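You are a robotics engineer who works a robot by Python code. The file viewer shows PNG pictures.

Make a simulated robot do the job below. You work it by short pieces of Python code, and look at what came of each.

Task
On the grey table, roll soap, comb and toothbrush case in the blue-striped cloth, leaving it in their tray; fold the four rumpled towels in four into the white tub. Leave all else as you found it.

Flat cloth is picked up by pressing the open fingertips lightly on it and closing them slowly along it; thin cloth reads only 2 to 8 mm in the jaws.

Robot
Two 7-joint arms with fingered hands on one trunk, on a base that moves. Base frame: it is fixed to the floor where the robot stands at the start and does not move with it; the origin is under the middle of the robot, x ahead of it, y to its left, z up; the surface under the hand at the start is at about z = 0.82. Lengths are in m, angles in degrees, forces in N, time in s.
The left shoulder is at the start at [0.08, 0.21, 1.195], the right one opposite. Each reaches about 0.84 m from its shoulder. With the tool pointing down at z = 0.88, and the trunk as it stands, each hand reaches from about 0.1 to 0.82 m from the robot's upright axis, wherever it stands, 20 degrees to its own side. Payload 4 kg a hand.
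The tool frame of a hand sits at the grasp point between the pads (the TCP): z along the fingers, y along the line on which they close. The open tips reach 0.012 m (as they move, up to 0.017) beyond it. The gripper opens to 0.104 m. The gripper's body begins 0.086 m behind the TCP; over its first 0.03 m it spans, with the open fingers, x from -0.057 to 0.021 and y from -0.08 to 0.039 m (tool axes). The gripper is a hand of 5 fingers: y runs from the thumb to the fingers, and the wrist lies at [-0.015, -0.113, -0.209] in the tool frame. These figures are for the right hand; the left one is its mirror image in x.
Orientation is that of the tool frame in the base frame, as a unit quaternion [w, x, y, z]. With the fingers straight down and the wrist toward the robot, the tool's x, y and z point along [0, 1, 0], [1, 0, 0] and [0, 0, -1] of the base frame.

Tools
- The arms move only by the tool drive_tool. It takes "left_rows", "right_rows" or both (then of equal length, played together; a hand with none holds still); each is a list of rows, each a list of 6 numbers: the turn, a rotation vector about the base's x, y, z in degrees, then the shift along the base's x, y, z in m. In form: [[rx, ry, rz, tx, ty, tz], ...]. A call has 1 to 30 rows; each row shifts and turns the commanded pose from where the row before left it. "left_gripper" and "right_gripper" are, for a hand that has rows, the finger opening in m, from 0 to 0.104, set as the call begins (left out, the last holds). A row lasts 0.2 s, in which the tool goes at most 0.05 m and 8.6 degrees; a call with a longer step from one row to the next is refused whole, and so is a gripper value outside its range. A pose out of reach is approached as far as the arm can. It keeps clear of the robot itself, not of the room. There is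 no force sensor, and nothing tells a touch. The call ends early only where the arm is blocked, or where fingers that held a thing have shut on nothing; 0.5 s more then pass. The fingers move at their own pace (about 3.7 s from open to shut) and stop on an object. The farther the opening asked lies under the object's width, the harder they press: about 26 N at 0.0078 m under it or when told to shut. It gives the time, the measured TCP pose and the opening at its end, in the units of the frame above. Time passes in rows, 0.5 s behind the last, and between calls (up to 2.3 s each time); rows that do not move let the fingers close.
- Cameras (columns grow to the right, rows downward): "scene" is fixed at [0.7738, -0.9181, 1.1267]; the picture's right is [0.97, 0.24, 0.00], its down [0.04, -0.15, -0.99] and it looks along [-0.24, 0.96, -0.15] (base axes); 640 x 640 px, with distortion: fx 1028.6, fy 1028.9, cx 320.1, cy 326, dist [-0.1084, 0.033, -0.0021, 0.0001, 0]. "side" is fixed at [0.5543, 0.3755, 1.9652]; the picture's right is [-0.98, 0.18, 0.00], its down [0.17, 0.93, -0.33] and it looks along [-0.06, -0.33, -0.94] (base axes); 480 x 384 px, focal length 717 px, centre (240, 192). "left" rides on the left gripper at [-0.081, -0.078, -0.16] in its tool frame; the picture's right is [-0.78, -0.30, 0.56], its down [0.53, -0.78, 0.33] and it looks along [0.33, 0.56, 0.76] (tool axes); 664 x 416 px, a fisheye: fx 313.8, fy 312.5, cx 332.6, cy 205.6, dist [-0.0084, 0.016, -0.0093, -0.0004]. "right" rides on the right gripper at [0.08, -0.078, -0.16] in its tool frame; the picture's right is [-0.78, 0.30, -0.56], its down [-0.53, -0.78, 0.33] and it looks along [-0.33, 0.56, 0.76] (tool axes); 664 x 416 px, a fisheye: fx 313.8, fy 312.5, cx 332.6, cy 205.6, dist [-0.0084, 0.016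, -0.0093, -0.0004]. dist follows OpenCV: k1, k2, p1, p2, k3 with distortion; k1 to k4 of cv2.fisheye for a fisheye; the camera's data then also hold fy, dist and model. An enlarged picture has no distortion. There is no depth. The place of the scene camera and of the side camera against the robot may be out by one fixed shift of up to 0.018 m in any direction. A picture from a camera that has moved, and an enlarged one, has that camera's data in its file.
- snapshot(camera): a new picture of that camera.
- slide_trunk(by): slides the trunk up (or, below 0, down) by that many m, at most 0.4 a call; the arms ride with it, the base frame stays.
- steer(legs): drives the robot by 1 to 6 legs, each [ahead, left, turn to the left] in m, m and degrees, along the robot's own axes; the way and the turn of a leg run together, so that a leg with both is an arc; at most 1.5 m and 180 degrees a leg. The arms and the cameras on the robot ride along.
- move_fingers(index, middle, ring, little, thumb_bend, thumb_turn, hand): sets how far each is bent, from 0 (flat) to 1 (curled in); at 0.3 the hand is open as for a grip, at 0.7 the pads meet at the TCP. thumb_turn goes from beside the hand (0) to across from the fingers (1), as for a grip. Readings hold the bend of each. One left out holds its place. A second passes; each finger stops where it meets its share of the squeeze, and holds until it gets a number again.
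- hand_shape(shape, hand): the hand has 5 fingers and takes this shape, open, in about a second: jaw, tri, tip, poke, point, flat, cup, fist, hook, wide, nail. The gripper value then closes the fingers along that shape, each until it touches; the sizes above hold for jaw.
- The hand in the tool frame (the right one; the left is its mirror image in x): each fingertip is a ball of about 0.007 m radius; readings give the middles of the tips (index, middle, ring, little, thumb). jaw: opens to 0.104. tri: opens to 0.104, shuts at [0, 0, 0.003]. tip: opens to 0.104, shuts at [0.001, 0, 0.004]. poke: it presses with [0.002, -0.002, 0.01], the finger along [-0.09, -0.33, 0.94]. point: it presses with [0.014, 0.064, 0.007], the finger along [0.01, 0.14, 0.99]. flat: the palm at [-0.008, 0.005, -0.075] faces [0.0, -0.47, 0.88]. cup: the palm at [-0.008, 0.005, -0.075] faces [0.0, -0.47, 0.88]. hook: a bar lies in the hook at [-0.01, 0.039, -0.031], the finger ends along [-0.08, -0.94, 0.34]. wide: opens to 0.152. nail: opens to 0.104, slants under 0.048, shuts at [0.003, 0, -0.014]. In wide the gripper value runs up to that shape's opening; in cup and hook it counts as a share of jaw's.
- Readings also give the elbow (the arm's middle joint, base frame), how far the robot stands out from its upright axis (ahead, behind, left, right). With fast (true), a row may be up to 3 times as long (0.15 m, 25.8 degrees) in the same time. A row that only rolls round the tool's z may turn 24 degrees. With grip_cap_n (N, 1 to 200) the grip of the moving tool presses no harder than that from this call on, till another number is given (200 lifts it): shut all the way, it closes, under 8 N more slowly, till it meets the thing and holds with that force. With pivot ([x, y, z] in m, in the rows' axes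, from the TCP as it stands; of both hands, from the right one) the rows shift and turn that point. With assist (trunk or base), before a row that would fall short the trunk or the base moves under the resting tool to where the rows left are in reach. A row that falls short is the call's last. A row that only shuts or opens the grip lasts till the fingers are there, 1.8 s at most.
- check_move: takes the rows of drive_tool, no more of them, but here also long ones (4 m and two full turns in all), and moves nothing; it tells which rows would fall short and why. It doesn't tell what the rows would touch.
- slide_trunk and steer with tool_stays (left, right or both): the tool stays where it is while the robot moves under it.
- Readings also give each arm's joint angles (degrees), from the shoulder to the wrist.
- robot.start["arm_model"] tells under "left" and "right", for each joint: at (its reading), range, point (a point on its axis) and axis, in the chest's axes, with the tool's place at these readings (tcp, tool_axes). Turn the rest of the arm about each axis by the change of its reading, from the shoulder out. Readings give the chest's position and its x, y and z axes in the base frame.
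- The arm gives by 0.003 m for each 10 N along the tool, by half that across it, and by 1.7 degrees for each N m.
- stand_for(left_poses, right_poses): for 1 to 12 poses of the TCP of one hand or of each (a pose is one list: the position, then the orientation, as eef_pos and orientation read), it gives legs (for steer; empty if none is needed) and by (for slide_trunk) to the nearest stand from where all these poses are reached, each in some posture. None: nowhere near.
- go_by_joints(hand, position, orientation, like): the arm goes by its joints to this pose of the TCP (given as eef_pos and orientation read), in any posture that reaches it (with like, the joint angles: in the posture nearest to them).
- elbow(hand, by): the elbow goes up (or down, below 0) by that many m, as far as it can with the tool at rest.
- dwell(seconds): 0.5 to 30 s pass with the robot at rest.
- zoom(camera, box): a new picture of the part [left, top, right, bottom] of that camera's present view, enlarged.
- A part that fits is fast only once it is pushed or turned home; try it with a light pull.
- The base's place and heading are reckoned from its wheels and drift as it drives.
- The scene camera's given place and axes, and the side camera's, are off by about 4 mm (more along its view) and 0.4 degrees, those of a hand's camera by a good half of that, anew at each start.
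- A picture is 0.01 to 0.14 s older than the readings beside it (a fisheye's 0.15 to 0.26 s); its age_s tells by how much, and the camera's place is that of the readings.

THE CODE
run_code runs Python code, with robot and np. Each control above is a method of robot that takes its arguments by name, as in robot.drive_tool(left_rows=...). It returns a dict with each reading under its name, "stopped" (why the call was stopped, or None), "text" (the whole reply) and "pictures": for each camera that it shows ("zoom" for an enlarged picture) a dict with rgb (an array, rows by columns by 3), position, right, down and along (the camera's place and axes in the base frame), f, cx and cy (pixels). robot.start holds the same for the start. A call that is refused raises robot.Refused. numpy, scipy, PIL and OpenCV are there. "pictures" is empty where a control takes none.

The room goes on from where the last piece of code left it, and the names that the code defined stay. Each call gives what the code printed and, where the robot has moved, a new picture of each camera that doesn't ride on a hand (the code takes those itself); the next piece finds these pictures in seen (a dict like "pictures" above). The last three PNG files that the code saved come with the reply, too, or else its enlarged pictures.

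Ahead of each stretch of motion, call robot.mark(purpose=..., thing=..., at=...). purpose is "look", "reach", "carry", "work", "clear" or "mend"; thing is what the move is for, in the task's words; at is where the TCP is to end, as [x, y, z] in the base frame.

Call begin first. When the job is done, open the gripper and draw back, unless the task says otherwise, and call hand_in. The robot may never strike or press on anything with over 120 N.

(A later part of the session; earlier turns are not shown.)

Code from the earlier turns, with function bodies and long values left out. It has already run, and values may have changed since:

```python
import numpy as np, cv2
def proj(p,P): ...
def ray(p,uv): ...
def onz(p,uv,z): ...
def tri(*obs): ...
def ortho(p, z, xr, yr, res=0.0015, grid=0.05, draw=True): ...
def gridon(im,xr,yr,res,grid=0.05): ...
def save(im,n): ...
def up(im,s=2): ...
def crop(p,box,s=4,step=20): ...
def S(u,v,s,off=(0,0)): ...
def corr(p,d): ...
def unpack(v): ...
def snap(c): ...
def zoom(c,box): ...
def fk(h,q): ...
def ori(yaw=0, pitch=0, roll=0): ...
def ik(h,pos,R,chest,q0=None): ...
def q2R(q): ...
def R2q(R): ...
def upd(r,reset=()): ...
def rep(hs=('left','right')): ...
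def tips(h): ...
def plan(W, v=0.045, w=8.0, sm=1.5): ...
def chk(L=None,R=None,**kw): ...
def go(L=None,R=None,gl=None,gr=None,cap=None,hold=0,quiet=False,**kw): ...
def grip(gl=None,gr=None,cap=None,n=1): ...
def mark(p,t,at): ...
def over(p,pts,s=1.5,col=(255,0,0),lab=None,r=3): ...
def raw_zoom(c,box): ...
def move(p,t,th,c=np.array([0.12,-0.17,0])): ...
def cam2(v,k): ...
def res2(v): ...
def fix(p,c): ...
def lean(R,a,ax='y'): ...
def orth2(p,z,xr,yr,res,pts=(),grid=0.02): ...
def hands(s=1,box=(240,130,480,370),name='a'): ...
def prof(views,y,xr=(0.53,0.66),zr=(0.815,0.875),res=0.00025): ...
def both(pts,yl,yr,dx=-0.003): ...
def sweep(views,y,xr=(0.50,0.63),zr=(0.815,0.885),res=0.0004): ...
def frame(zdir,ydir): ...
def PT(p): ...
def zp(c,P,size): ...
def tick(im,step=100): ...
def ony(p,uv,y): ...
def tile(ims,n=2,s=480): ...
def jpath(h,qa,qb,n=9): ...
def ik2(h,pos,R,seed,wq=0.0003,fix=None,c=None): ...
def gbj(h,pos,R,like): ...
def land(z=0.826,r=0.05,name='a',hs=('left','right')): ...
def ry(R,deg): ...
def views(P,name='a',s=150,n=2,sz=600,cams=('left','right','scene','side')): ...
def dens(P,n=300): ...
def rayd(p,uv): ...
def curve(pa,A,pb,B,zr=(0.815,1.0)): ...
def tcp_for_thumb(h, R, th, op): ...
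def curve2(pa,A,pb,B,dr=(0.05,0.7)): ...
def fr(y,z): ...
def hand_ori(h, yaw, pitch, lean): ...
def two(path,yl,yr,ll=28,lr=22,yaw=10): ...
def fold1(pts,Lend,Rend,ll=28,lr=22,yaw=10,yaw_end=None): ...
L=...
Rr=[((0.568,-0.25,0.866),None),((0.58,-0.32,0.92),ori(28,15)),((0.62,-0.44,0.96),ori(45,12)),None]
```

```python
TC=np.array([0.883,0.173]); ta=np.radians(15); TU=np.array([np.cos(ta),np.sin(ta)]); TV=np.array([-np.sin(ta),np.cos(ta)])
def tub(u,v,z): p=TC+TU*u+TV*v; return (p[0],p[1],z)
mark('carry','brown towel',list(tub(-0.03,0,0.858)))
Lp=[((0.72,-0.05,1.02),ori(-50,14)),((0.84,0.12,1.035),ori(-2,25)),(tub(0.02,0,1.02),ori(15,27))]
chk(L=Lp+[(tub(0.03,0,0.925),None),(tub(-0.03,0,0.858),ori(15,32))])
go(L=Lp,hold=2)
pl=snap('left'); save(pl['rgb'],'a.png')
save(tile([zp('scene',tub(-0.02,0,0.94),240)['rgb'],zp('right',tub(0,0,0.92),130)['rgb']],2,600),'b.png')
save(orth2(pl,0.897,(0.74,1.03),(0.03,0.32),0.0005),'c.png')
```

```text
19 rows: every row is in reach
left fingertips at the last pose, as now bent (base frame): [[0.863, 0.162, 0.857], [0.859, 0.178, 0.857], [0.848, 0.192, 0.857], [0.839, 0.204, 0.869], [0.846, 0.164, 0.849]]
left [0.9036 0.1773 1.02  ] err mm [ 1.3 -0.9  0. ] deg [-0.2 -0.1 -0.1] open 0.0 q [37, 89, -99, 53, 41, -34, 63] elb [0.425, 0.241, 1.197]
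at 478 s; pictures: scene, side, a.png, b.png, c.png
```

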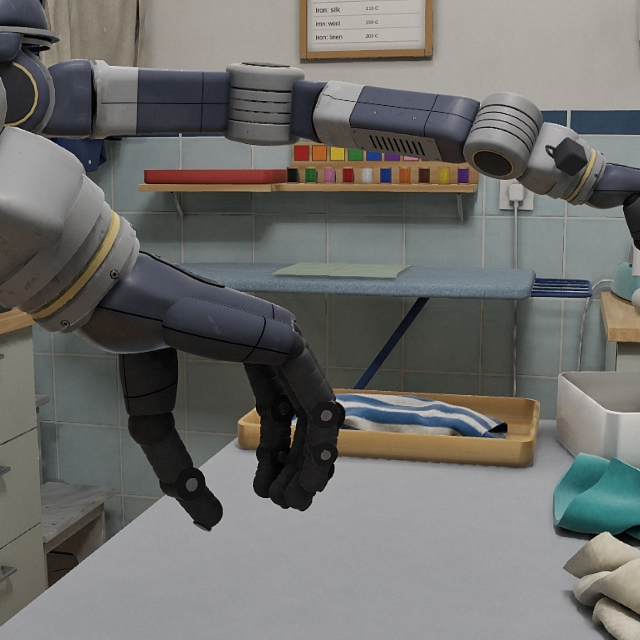

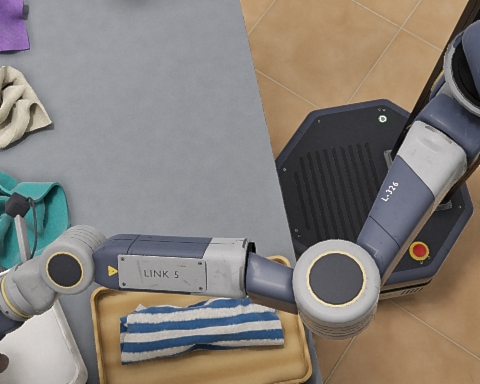

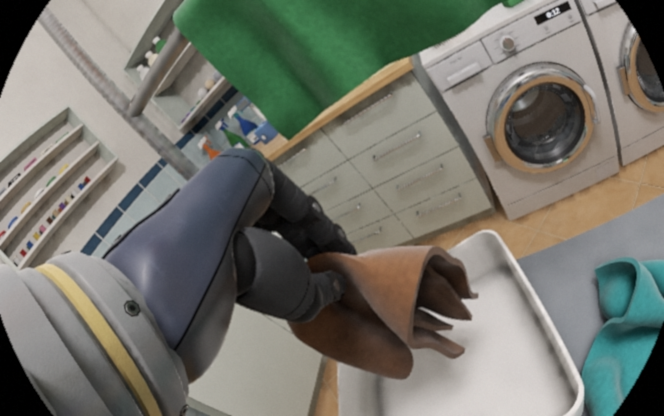

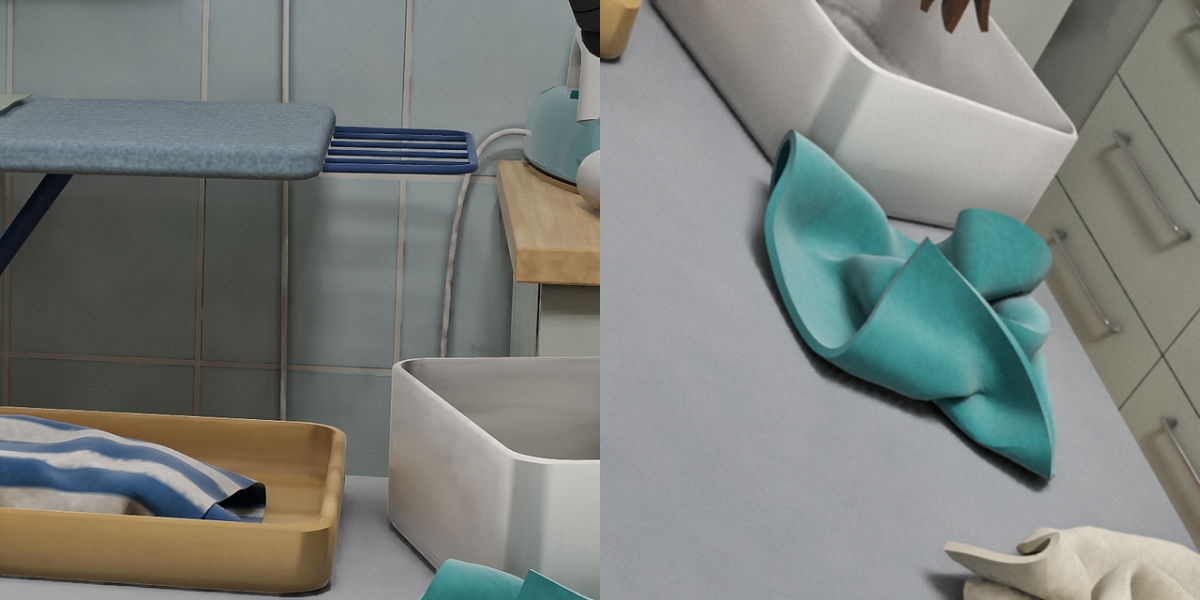

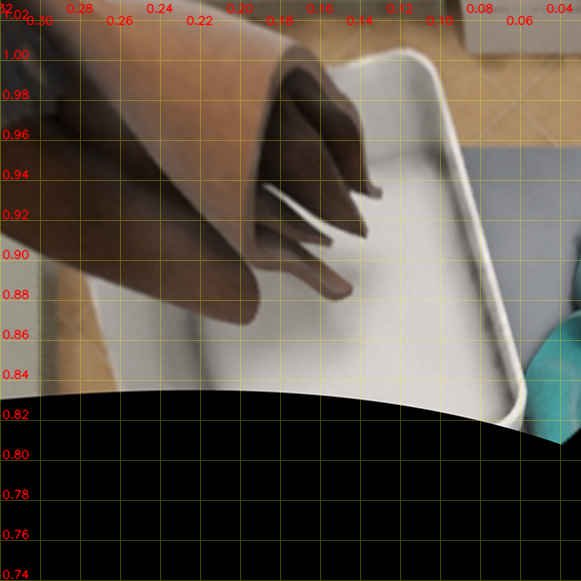

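```python
Lp=[(tub(0.04,0,0.98),ori(15,30)),(tub(0.074,0,0.94),ori(15,32)),(tub(0.068,0,0.918),None),(tub(0.03,0,0.892),None),(tub(-0.005,0,0.872),None),(tub(-0.022,0,0.855),ori(15,33))]
vv=[0.025,0.02,0.012,0.018,0.018,0.012]
chk(L=Lp,v=vv,sm=1.0)
go(L=Lp,v=vv,sm=1.0)
pl=snap('left'); save(pl['rgb'],'a.png')
save(zp('side',tub(-0.03,0,0.86),170)['rgb'],'b.png')
```

```text
15 rows: every row is in reach
left fingertips at the last pose, as now bent (base frame): [[0.867, 0.161, 0.852], [0.869, 0.178, 0.853], [0.857, 0.194, 0.855], [0.847, 0.206, 0.866], [0.852, 0.173, 0.846]]
left [0.8629 0.166  0.8575] err mm [ 1.2 -1.3  2.5] deg [-0.3  0.5  0. ] open 0.0 q [41, 64, -96, 55, -10, -32, 93] elb [0.39, 0.236, 1.064]
at 484 s; pictures: scene, side, a.png, b.png
```

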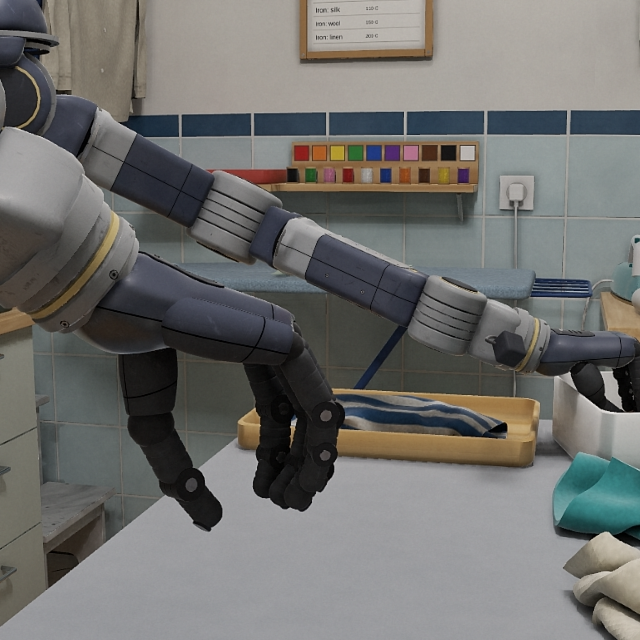

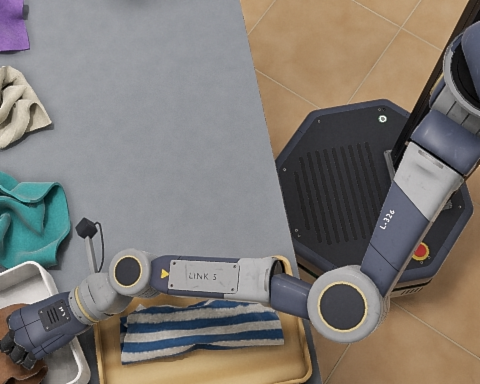

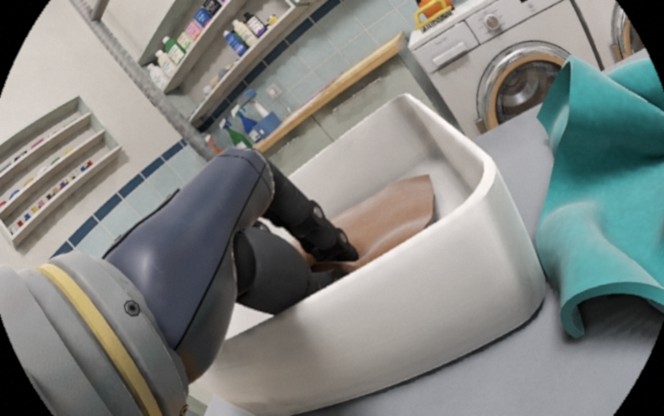

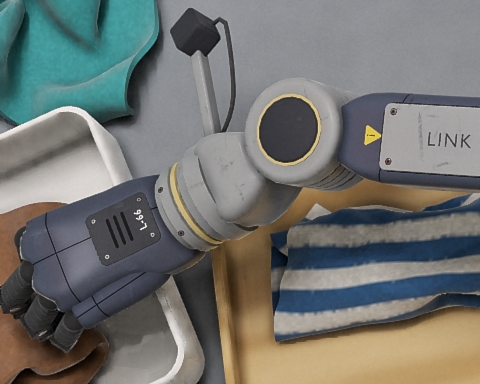

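```python
mark('clear','brown towel',list(tub(-0.03,0,0.96)))
go(L=[(tub(-0.024,0,0.866),ori(15,22))],v=0.008,w=5)
grip(gl=0.034,n=1)
go(L=[(tub(-0.03,0,0.90),None),(tub(-0.05,-0.02,0.97),ori(8,18)),((0.80,0.08,1.01),ori(-5,12))],v=0.03)
pl=snap('left'); save(pl['rgb'],'a.png')
save(zp('side',tub(-0.03,0,0.86),170)['rgb'],'b.png')
```

```text
left [0.8604 0.1659 0.8666] err mm [ 0.6 -0.9  0.6] deg [ 0.1 -0.2 -0.1] open 0.0 q [39, 74, -103, 54, 21, -32, 77] elb [0.412, 0.24, 1.116]
left [0.8605 0.166  0.8664] err mm [ 0.7 -0.8  0.4] deg [ 0.1 -0.2 -0.1] open 0.0336 q [39, 74, -103, 54, 22, -32, 77] elb [0.412, 0.24, 1.116]
left [0.8008 0.0783 1.0106] err mm [ 0.8 -1.7  0.6] deg [-0.1 -0.  -0.1] open 0.0344 q [45, 97, -100, 75, 71, -39, 38] elb [0.394, 0.268, 1.235]
at 488 s; pictures: scene, side, a.png, b.png
```

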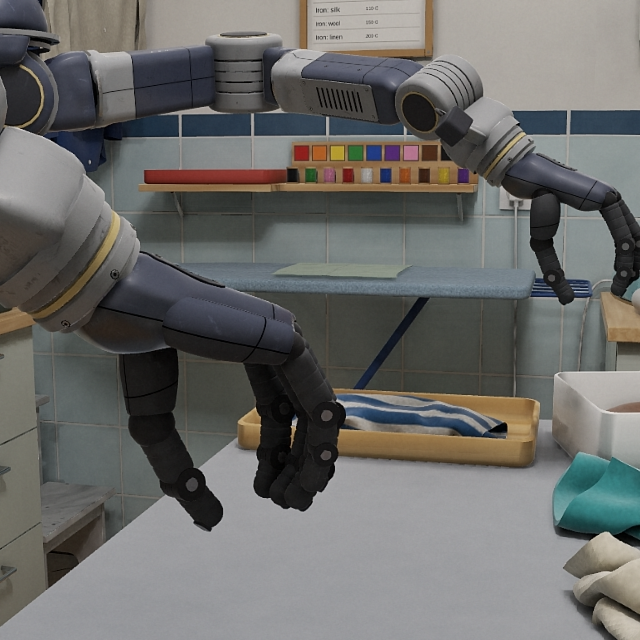

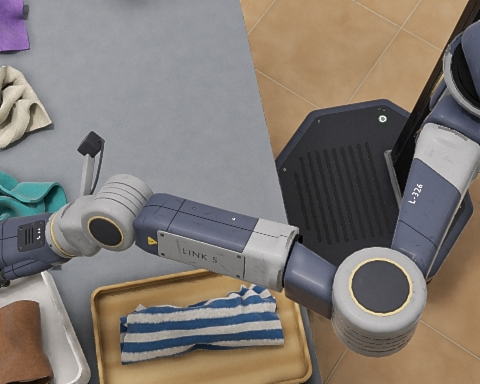

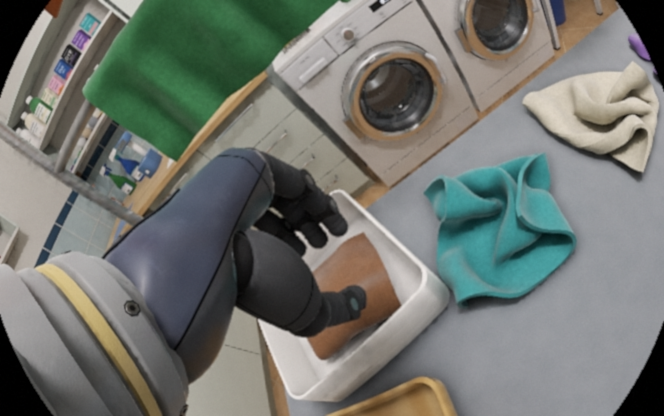

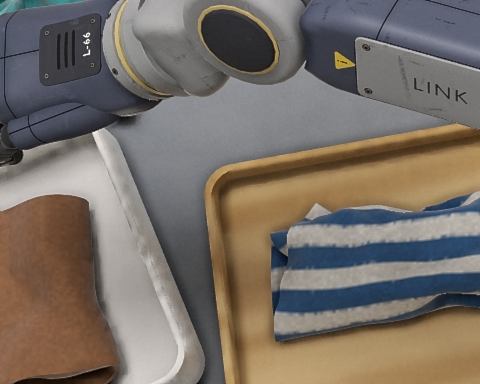

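```python
P=(0.87,-0.03,0.85)
zc={'left':zp('left',P,190),'right':zp('right',P,150),'scene':zoom('scene',(520,430,640,550)),'tub':zp('left',tub(0,0,0.84),200)}
save(np.hstack([tick(zc['left']['rgb']),tick(zc['right']['rgb'])]),'a.png')
save(np.hstack([np.pad(tick(zc['scene']['rgb']),((0,24),(0,0),(0,0))),tick(zc['tub']['rgb'])]),'b.png')
save(orth2(snap('left'),0.84,(0.74,1.02),(-0.16,0.10),0.0004),'c.png')
```

```text
at 488 s; pictures: a.png, b.png, c.png
```

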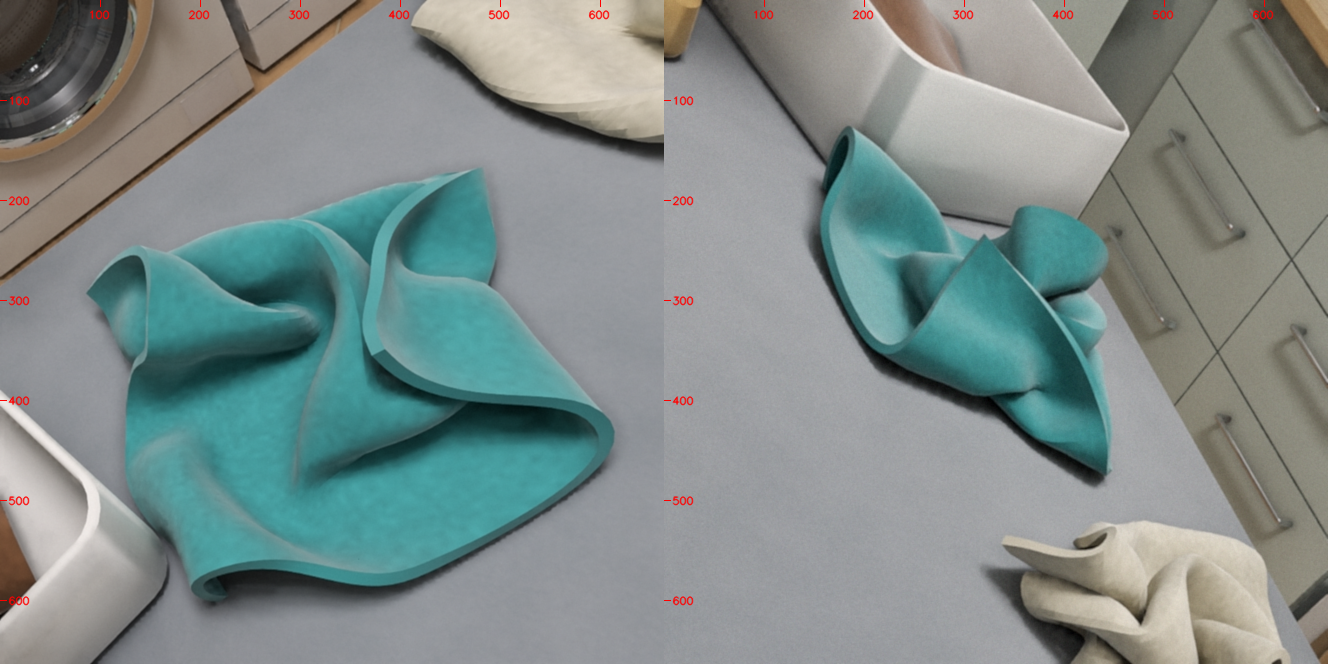

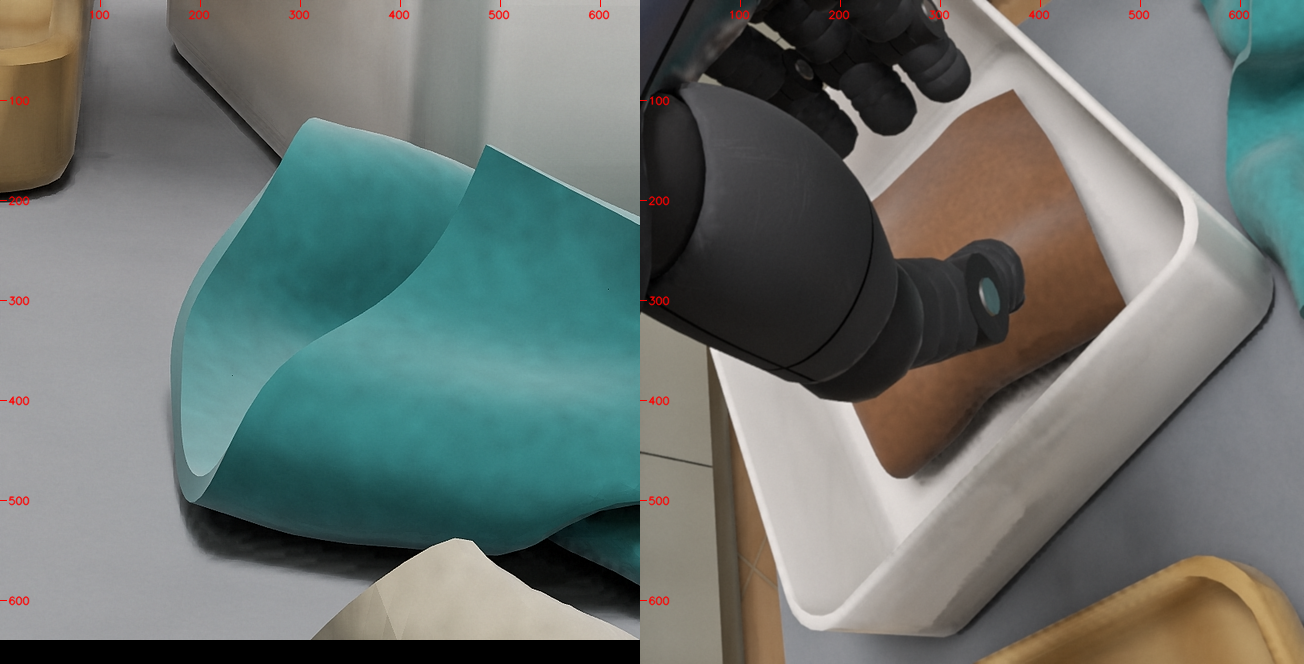

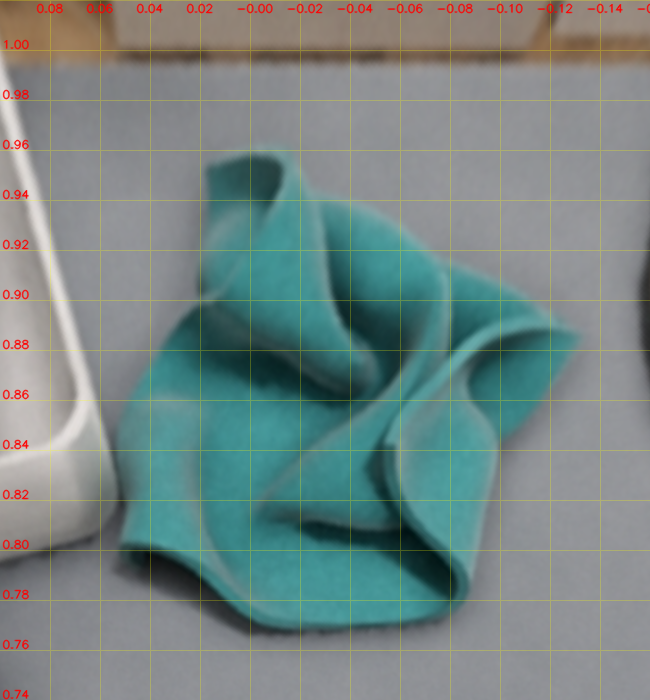

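```python
T=tri((zc['left'],(378,355)),(zc['right'],(320,237)),(zc['scene'],(488,146))); print(T)
Ea=curve2(zc['left'],[(410,383),(450,397),(520,403),(580,408),(608,435)],zc['right'],[(320,237),(300,268),(275,295),(255,325),(228,350),(205,338),(180,295),(162,230)],dr=(0.2,0.5))
Eb=curve2(zc['left'],[(369,320),(376,260),(395,215),(435,185)],zc['right'],[(320,237),(345,262),(380,300),(410,345),(432,395),(444,440),(443,472)],dr=(0.2,0.5))
def plane(T,a,b):
    a=(a-T)/np.linalg.norm(a-T); b=(b-T)/np.linalg.norm(b-T); n=np.cross(a,b); n/=np.linalg.norm(n); d=(a+b)/np.linalg.norm(a+b)
    print('a',a.round(2),'b',b.round(2),'angle',np.degrees(np.arccos(a@b)).round(0),'n',n.round(2),'diag',d.round(2)); return n,d
n,d=plane(T[0],Ea[1],Eb[1])
print('N',tri((zc['left'],(215,600)),(zc['right'],(161,185))))
```

```text
(array([ 0.82109944, -0.04580755,  0.88076391]), [0.0012, 0.0016, 0.0024])
(410, 383) [ 0.8142 -0.0504  0.864 ] 0.3
(450, 397) [ 0.8061 -0.0569  0.8576] 0.4
(520, 403) [ 0.7941 -0.07    0.8557] 0.4
(580, 408) [ 0.7851 -0.0807  0.8531] 0.4
(608, 435) [ 0.7786 -0.0833  0.8405] 0.5
(369, 320) [ 0.8348 -0.0539  0.8766] 0.2
(376, 260) [ 0.8568 -0.0726  0.8704] 0.2
(395, 215) [ 0.8762 -0.0933  0.8584] 0.2
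(435, 185) [ 0.8971 -0.1227  0.8289] 0.1
a [-0.5  -0.37 -0.78] b [ 0.78 -0.58 -0.23] angle 90.0 n [-0.37 -0.72  0.59] diag [ 0.19 -0.68 -0.71]
N (array([0.79774928, 0.04922806, 0.8242208 ]), [0.0004, 0.0004])
at 488 s; pictures: none, as the robot has not moved
```

```python
mark('reach','teal towel',[0.825,-0.059,0.87])
Rg_=fr((0.45,0.89,0.03),(0.445,-0.225,-0.866))
G=np.array([0.8245,-0.058,0.871])
Rp=[((0.72,-0.22,0.97),ori(55,8)),(G-0.07*Rg_.apply([0,0,1])+[0,0,0.01],Rg_),(G-0.035*Rg_.apply([0,0,1]),None)]
Lp=[((0.70,0.09,1.02),ori(-25,15)),((0.62,0.09,1.0),hand_ori('left',20,12,25)),None]
chk(L=Lp+[None],R=Rp+[(G,None)])
go(L=Lp,R=Rp,gr=0.032)
print(tips('right').round(3))
zz={'r':zoom('right',(190,130,410,350)),'l':zp('left',G,110)}
Tp=[t+0.035*Rg_.apply([0,0,1]) for t in tips('right')[[0,1,2,4]]]
save(tile([over(zz['r'],Tp,1),over(zz['l'],Tp,1),over(zp('scene',G,140),Tp,1)],3,600),'a.png')
```

```text
13 rows: every row is in reach
left fingertips at the last pose, as now bent (base frame): [[0.64, 0.074, 1.004], [0.648, 0.087, 0.997], [0.654, 0.102, 0.994], [0.661, 0.121, 0.998], [0.597, 0.096, 0.992]]
right fingertips at the last pose, as now bent (base frame): [[0.83, -0.039, 0.865], [0.843, -0.045, 0.873], [0.854, -0.052, 0.885], [0.861, -0.053, 0.903], [0.817, -0.074, 0.867]]
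left [0.6202 0.0886 1.0004] err mm [ 0.2 -1.4  0.4] deg [-0.1  0.2 -0.1] open 0.0344 q [80, 81, -89, 96, 113, -46, -11] elb [0.231, 0.338, 1.145]
right [ 0.8083 -0.0496  0.9013] err mm [-0.2  1.3 -0. ] deg [ 0.1 -0.2  0.3] open 0.0322 q [-16, 63, -41, 41, 26, -48, -29] elb [0.452, -0.32, 1.043]
[[ 0.816 -0.028  0.895]
 [ 0.83  -0.034  0.904]
 [ 0.84  -0.04   0.916]
 [ 0.847 -0.041  0.934]
 [ 0.799 -0.072  0.898]]
at 491 s; pictures: scene, side, a.png
```

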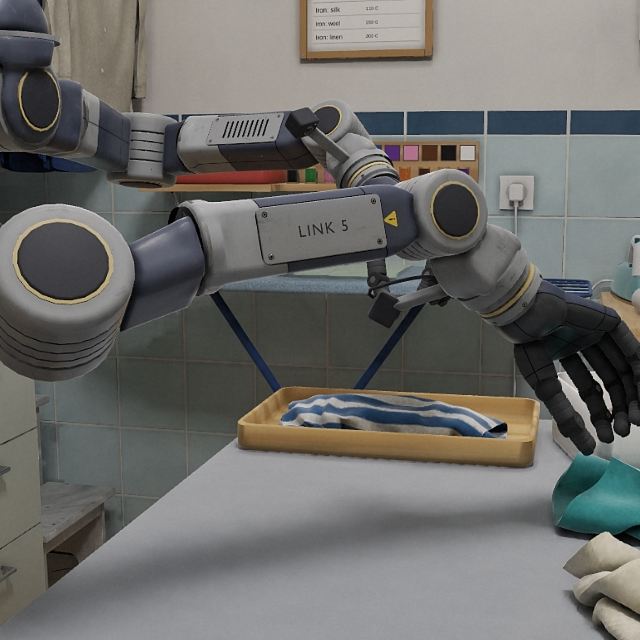

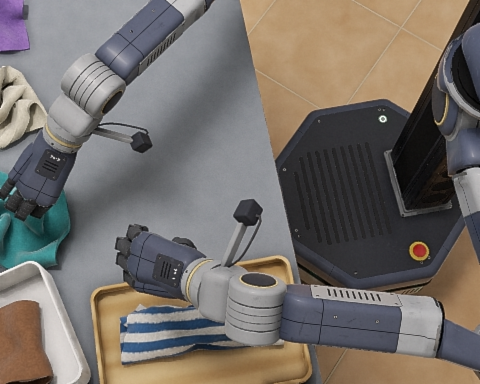

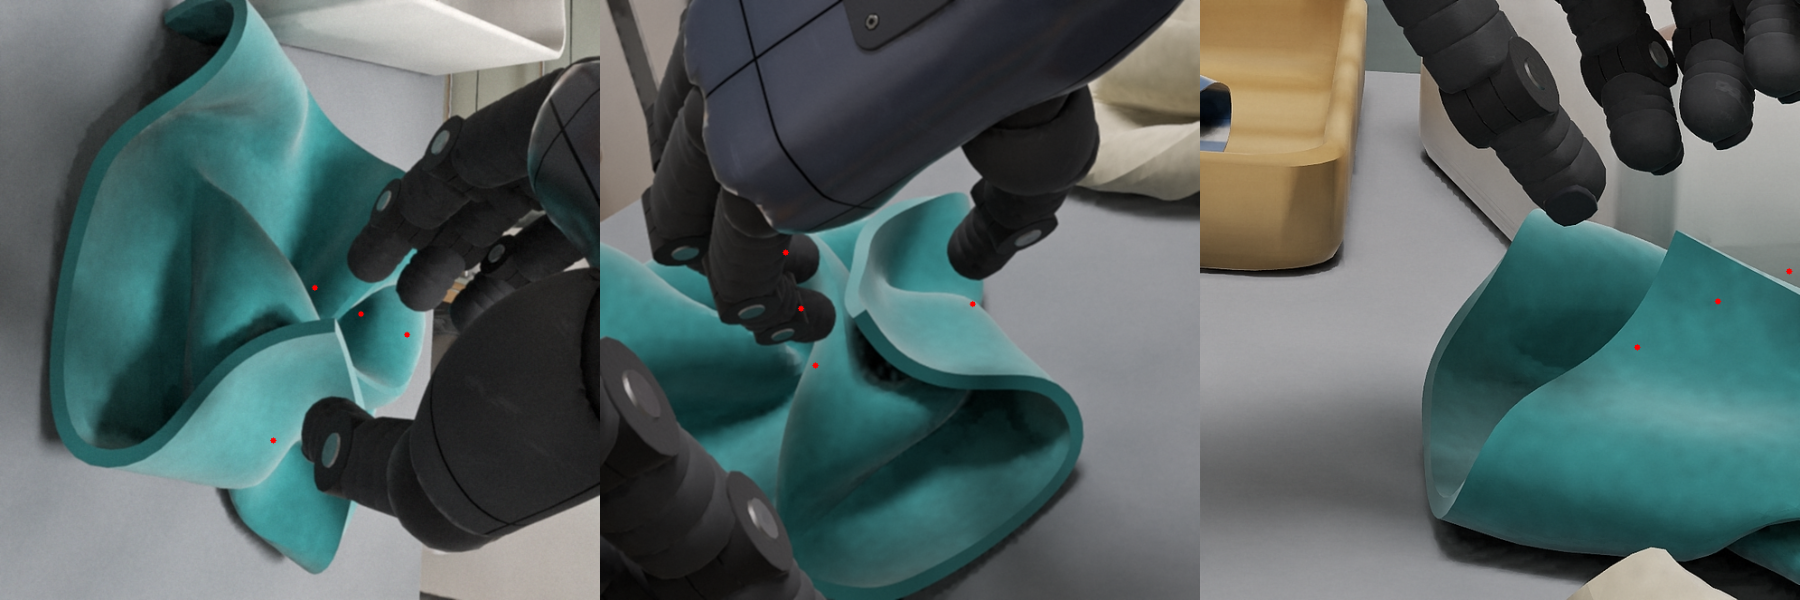

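```python
yt=Rg_.apply([0,1,0])
go(R=[(G+0.003*yt+[0,0,-0.001],None)],v=0.014)
mark('work','teal towel',[0.69,-0.22,1.13])
go(R=[(G-0.002*yt+[0,0,-0.001],None)],v=0.001,gr=0,cap=22,hold=1)
go(R=[(G+[-0.008,-0.006,0.04],None)],v=0.015)
save(tile([zoom('right',(190,130,410,350))['rgb'],zp('left',G+[0,0,0.03],130)['rgb']],2,600),'a.png')
```

```text
right [ 0.8259 -0.0542  0.8701] err mm [0.  1.1 0. ] deg [ 0.2 -0.1  0.1] open 0.0322 q [-18, 64, -40, 30, 28, -41, -34] elb [0.453, -0.31, 1.048]
right [ 0.8236 -0.0587  0.8697] err mm [ 0.   1.1 -0.2] deg [ 0.2 -0.1  0.1] open 0.0 q [-17, 63, -40, 33, 28, -42, -33] elb [0.451, -0.315, 1.044]
right [ 0.8164 -0.063   0.9105] err mm [-0.1  1.  -0.5] deg [ 0.2 -0.1  0.1] open 0.0 q [-14, 63, -40, 41, 27, -49, -32] elb [0.455, -0.326, 1.046]
at 498 s; pictures: scene, side, a.png
```

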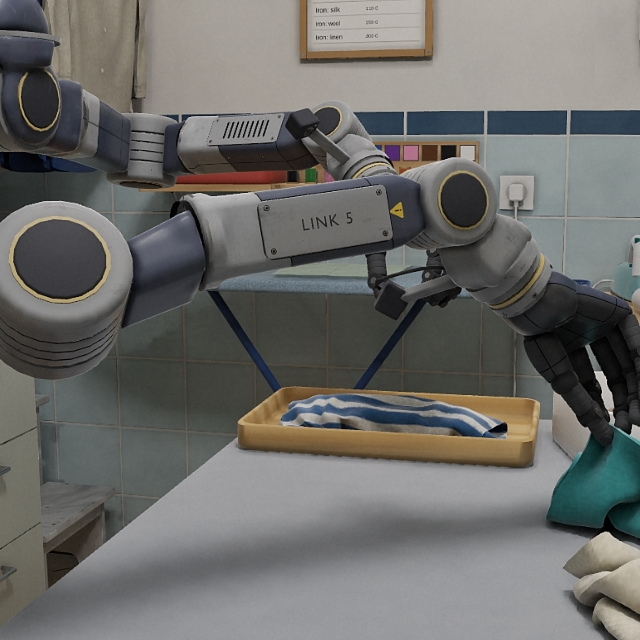

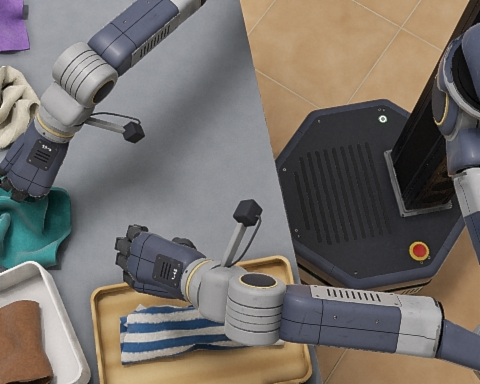

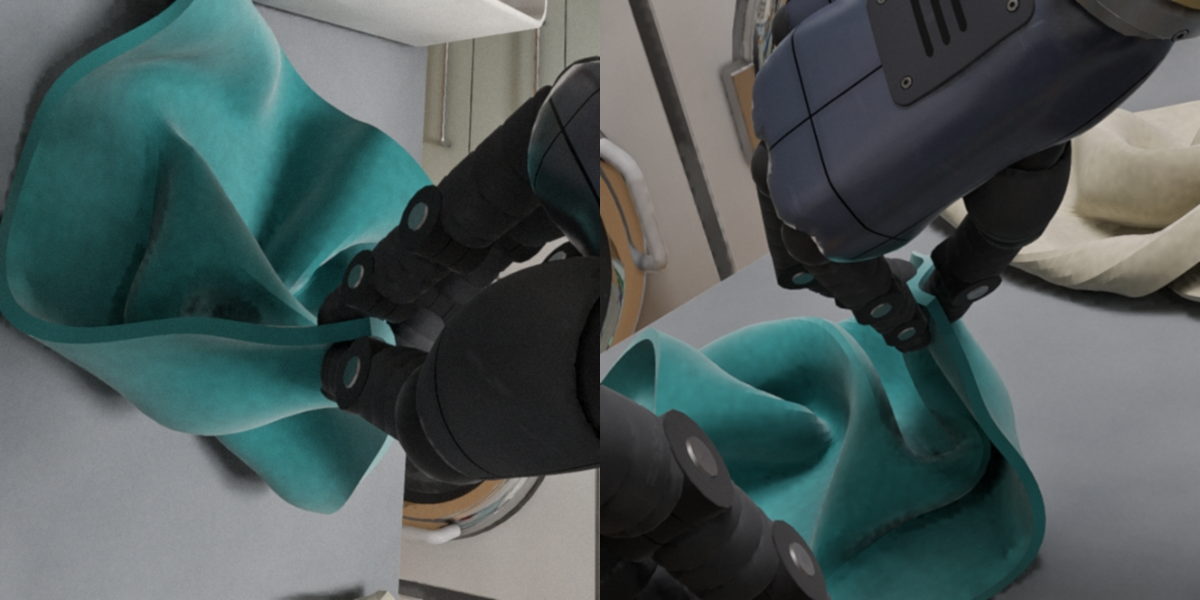

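```python
Rp=[((0.785,-0.08,1.03),fr((0.62,0.78,0.03),(0.25,-0.15,-0.95))),((0.72,-0.15,1.13),ori(35,6)),((0.665,-0.25,1.15),ori(20,10)),((0.67,-0.25,1.135),None)]
chk(R=Rp,v=0.04)
go(R=Rp,v=[0.04,0.04,0.03,0.008],hold=3)
P=(0.68,-0.2,0.97)
zd={'scene':zp('scene',P,500),'left':zp('left',P,280),'side':zp('side',P,170),'right':zp('right',P,240)}
save(np.hstack([tick(zd['scene']['rgb']),tick(zd['right']['rgb'])[:640,:640]]),'a.png')
save(np.hstack([np.pad(tick(zd['side']['rgb']),((0,280),(0,0),(0,0))),tick(zd['left']['rgb'])]),'b.png')
```

```text
12 rows: every row is in reach
right fingertips at the last pose, as now bent (base frame): [[0.671, -0.241, 1.131], [0.677, -0.257, 1.131], [0.68, -0.275, 1.134], [0.684, -0.289, 1.147], [0.663, -0.25, 1.13]]
right [ 0.6698 -0.2489  1.1349] err mm [-0.2  1.1 -0.1] deg [-0.1  0.1 -0.1] open 0.0 q [8, 65, -23, 98, 28, -108, 14] elb [0.459, -0.42, 1.051]
at 501 s; pictures: scene, side, a.png, b.png
```

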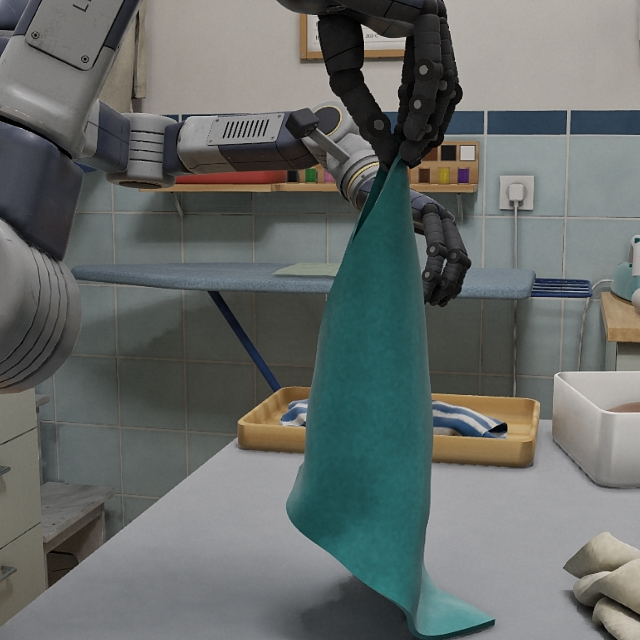

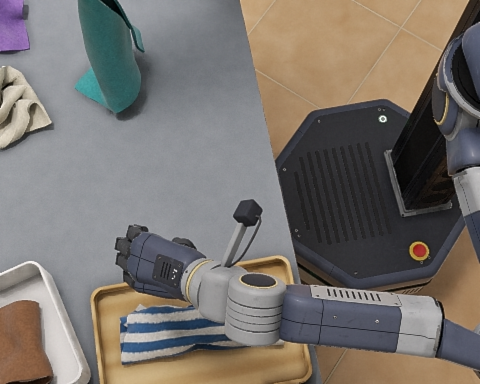

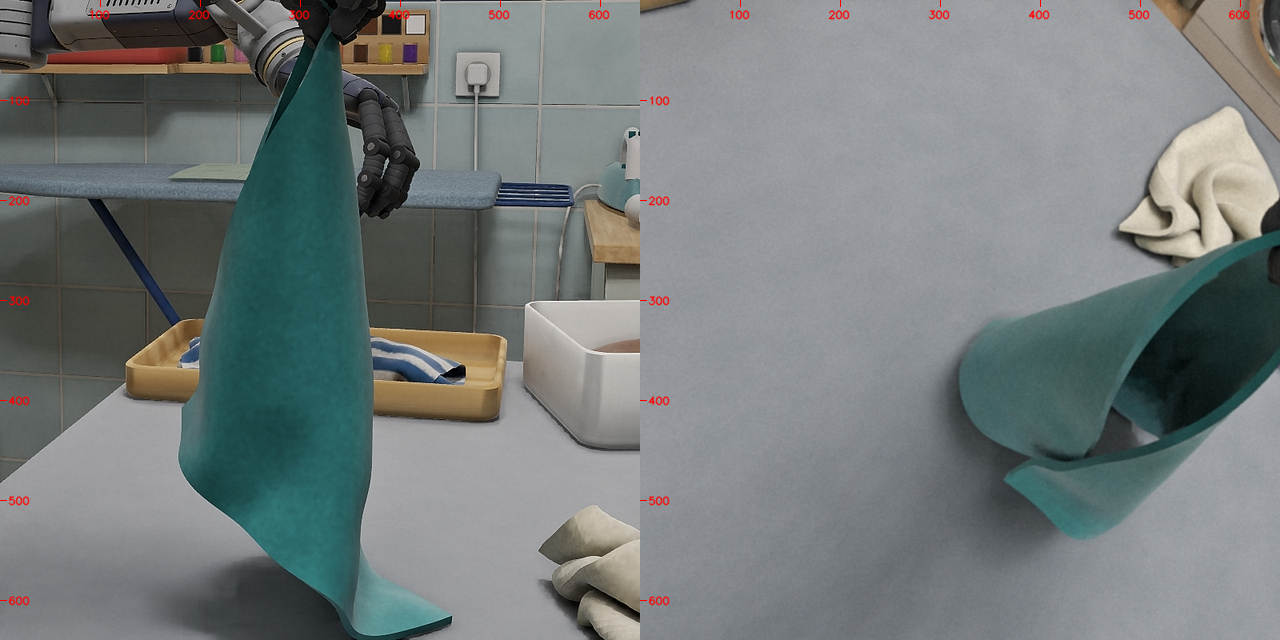

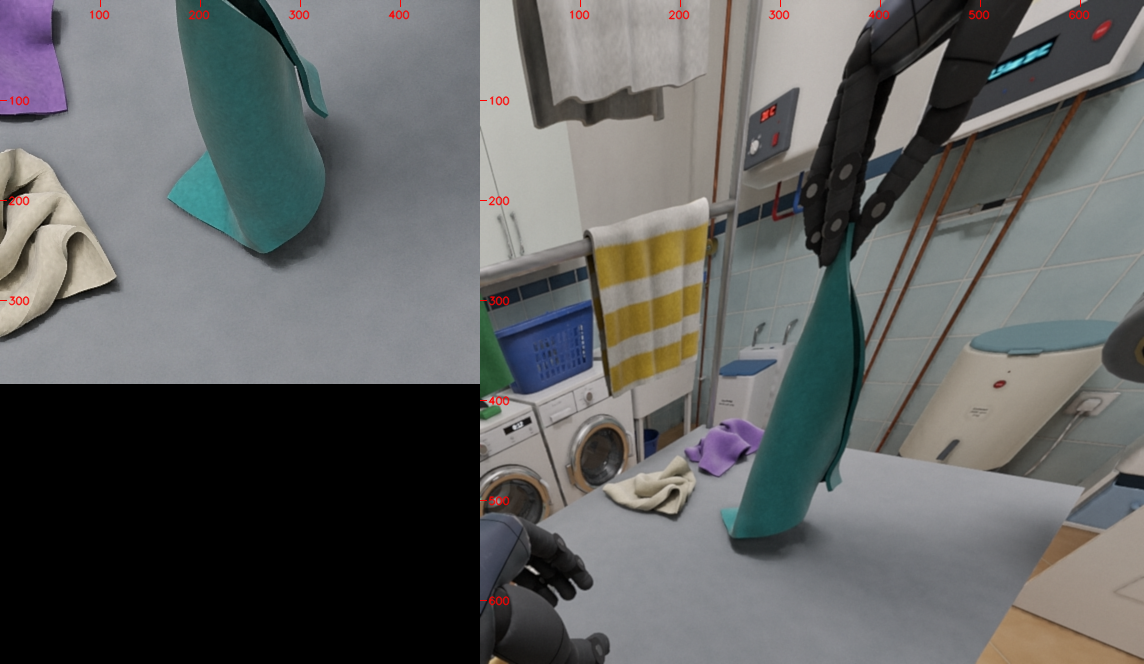

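```python
E=tri((zd['side'],(327,116)),(zd['right'],(365,481)),(zd['left'],(350,491))); print(E)
P=E[0]+[0,-0.01,0.01]
ze={'left':zp('left',P,70),'side':zp('side',P,70),'right':zp('right',P,90),'scene':zp('scene',P,200)}
save(np.hstack([tick(ze['scene']['rgb']),tick(ze['right']['rgb'])[:640,:640]]),'a.png')
save(np.hstack([np.pad(tick(ze['side']['rgb']),((0,280),(0,0),(0,0))),tick(ze['left']['rgb'])]),'b.png')
```

```text
(array([ 0.60210717, -0.25899353,  0.91906544]), [0.0018, 0.0009, 0.001])
at 504 s; pictures: a.png, b.png
```

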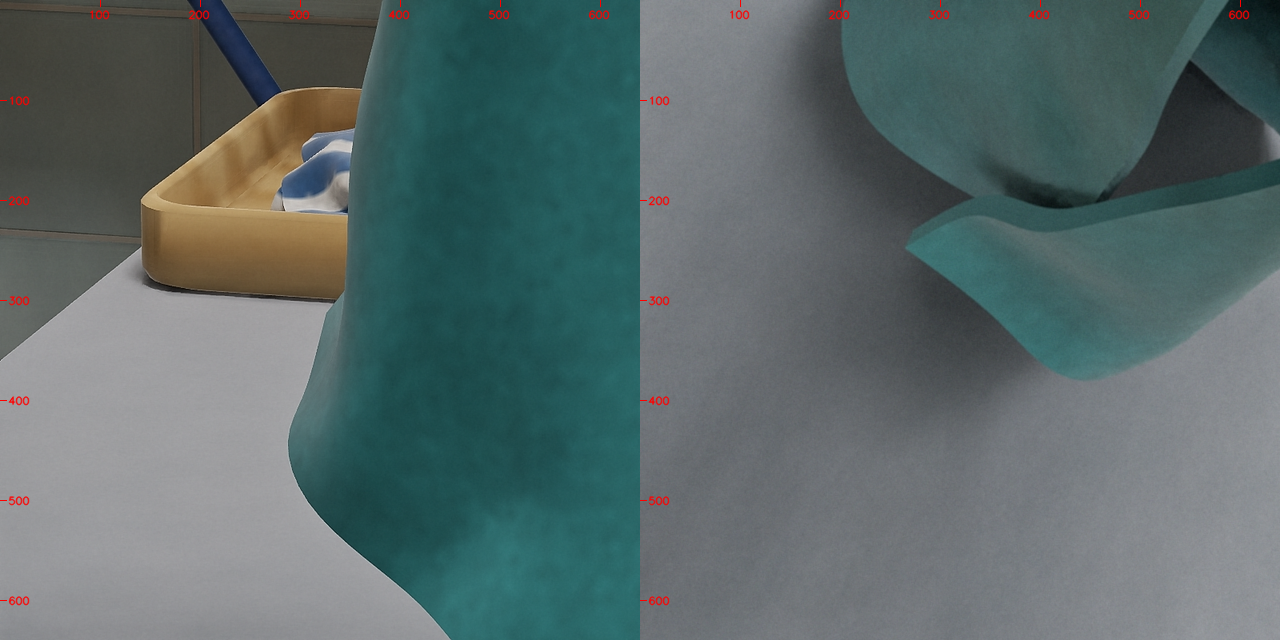

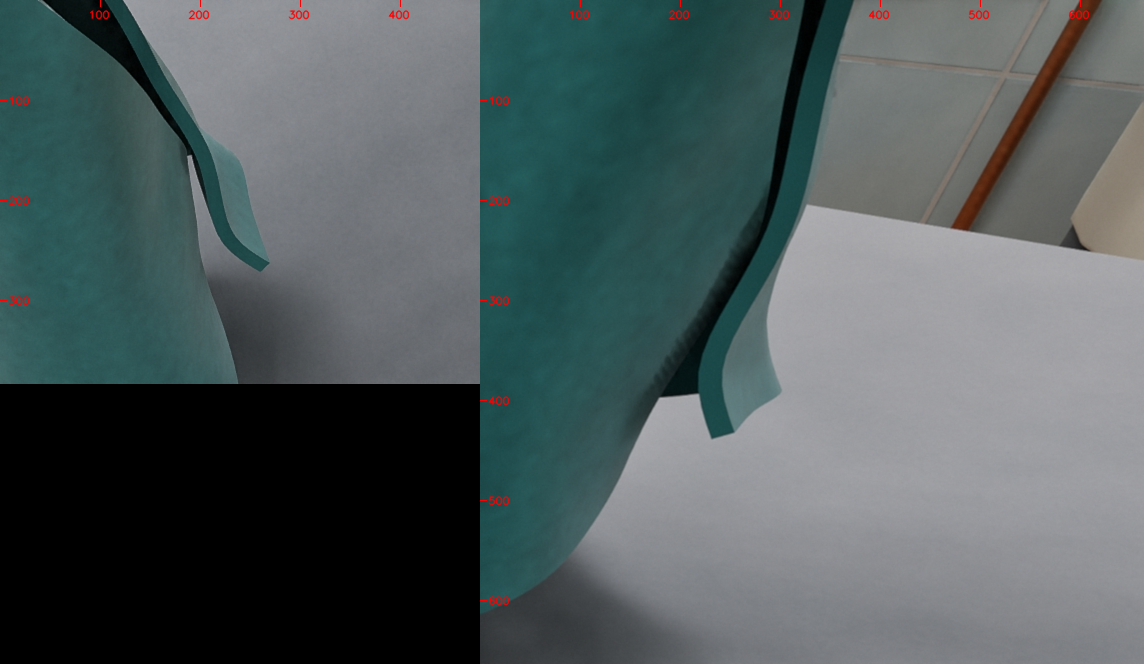

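```python
import inspect
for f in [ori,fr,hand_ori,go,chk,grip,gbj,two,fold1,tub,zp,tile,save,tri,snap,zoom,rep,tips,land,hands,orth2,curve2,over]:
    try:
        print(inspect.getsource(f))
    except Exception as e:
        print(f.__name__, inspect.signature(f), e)
rep()
```

```text
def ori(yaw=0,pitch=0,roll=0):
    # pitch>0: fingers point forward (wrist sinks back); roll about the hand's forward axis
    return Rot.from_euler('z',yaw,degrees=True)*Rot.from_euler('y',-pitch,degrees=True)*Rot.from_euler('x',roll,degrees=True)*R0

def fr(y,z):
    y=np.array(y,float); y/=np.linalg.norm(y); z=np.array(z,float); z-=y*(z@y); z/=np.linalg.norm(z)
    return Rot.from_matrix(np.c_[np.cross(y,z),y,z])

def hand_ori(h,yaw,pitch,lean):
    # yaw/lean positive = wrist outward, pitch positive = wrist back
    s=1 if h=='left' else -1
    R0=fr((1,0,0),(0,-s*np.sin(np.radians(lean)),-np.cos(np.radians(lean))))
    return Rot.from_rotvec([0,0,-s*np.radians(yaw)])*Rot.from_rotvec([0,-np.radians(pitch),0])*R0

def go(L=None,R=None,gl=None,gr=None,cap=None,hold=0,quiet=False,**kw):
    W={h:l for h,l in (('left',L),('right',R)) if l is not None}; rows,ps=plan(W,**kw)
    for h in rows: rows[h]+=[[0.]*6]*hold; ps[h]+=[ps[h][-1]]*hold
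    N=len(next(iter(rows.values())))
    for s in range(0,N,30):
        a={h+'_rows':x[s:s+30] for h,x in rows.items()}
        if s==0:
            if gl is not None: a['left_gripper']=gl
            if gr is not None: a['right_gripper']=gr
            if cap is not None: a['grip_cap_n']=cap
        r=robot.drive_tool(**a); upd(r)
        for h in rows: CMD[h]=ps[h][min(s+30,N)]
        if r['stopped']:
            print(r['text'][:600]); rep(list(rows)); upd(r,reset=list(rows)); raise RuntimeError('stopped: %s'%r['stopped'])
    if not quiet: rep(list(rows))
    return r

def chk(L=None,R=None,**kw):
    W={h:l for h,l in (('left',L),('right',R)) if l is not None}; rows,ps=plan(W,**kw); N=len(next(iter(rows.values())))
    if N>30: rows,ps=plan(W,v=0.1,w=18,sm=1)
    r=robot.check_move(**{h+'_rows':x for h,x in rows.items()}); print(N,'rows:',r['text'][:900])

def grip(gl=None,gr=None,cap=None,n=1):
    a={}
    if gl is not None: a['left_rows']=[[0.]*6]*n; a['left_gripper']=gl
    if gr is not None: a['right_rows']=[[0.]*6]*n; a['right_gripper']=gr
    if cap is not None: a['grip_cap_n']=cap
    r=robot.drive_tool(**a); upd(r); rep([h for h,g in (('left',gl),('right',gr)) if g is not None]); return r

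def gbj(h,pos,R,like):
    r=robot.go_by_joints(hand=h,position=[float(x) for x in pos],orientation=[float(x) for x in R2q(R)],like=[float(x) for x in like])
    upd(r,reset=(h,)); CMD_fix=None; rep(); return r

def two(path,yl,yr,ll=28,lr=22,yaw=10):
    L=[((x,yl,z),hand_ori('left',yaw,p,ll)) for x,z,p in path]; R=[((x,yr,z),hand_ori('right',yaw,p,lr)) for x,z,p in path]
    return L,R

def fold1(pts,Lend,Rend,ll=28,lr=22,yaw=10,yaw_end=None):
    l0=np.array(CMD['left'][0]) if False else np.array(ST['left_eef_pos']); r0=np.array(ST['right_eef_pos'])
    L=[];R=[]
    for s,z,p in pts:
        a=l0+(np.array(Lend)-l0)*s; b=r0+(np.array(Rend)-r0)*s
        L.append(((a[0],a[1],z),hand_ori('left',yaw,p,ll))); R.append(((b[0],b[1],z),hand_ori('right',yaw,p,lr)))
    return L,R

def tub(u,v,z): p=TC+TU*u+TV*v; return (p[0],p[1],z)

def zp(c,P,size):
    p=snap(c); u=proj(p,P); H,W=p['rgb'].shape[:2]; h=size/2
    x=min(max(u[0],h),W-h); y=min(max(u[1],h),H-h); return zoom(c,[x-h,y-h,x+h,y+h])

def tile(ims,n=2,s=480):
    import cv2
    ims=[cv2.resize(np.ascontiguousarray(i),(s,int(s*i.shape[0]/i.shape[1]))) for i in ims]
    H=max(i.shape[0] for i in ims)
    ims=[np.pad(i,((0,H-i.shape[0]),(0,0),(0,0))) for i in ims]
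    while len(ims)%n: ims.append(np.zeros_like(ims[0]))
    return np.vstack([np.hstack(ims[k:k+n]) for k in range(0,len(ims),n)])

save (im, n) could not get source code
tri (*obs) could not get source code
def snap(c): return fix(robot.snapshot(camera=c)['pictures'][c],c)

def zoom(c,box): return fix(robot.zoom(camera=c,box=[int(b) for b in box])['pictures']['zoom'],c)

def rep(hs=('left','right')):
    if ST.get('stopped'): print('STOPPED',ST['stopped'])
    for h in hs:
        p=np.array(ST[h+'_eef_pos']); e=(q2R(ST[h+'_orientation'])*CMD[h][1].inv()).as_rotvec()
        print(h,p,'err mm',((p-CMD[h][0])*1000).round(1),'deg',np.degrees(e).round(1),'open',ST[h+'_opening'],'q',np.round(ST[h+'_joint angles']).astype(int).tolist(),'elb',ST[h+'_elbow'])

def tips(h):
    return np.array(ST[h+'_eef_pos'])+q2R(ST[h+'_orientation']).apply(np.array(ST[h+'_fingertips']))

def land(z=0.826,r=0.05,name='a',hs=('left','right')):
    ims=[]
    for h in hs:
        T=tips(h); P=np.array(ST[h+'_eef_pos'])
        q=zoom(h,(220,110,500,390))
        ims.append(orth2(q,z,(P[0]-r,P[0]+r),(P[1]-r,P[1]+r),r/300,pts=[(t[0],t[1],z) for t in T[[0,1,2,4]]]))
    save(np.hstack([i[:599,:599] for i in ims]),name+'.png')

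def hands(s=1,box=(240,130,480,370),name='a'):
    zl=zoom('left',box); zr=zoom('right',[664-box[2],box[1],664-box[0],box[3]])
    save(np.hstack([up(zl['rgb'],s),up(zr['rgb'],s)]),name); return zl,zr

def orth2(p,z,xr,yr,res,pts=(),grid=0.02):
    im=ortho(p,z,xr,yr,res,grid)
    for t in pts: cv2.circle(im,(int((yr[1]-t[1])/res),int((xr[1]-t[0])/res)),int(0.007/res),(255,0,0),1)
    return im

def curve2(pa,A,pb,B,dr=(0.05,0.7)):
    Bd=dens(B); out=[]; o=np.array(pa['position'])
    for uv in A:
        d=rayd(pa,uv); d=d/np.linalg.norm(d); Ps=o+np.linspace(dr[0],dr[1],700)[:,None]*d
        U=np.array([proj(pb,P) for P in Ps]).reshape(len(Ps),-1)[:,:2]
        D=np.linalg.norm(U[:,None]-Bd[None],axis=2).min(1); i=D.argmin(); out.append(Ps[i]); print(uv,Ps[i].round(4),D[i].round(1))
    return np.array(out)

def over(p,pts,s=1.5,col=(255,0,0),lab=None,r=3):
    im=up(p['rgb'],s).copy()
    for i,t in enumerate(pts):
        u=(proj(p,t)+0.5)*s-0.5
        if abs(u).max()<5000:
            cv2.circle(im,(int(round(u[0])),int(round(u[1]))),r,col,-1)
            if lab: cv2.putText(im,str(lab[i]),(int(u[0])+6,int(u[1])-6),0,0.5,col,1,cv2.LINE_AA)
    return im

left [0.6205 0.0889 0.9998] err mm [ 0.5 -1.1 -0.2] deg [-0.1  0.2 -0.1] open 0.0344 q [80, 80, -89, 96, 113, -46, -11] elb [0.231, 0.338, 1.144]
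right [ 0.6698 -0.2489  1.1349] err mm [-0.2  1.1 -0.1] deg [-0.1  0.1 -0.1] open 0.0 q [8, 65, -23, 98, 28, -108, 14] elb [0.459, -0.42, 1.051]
at 504 s; pictures: none, as the robot has not moved
```

```python
ps=snap('scene'); pd=snap('side'); pl=snap('left'); pr=snap('right')
save(np.hstack([ps['rgb'],np.pad(up(pd['rgb'],1.5),((0,64),(0,0),(0,0)))]),'a.png')
save(np.vstack([up(pl['rgb'],1.5),up(pr['rgb'],1.5)]),'b.png')
za=zp('scene',(0.66,-0.25,0.98),520); zb=zp('left',(0.65,-0.25,0.97),280); zc=zp('side',(0.66,-0.25,0.98),180)
save(tile([za['rgb'],zb['rgb'],zc['rgb']],3,600),'c.png')
```

```text
at 504 s; pictures: a.png, b.png, c.png
```

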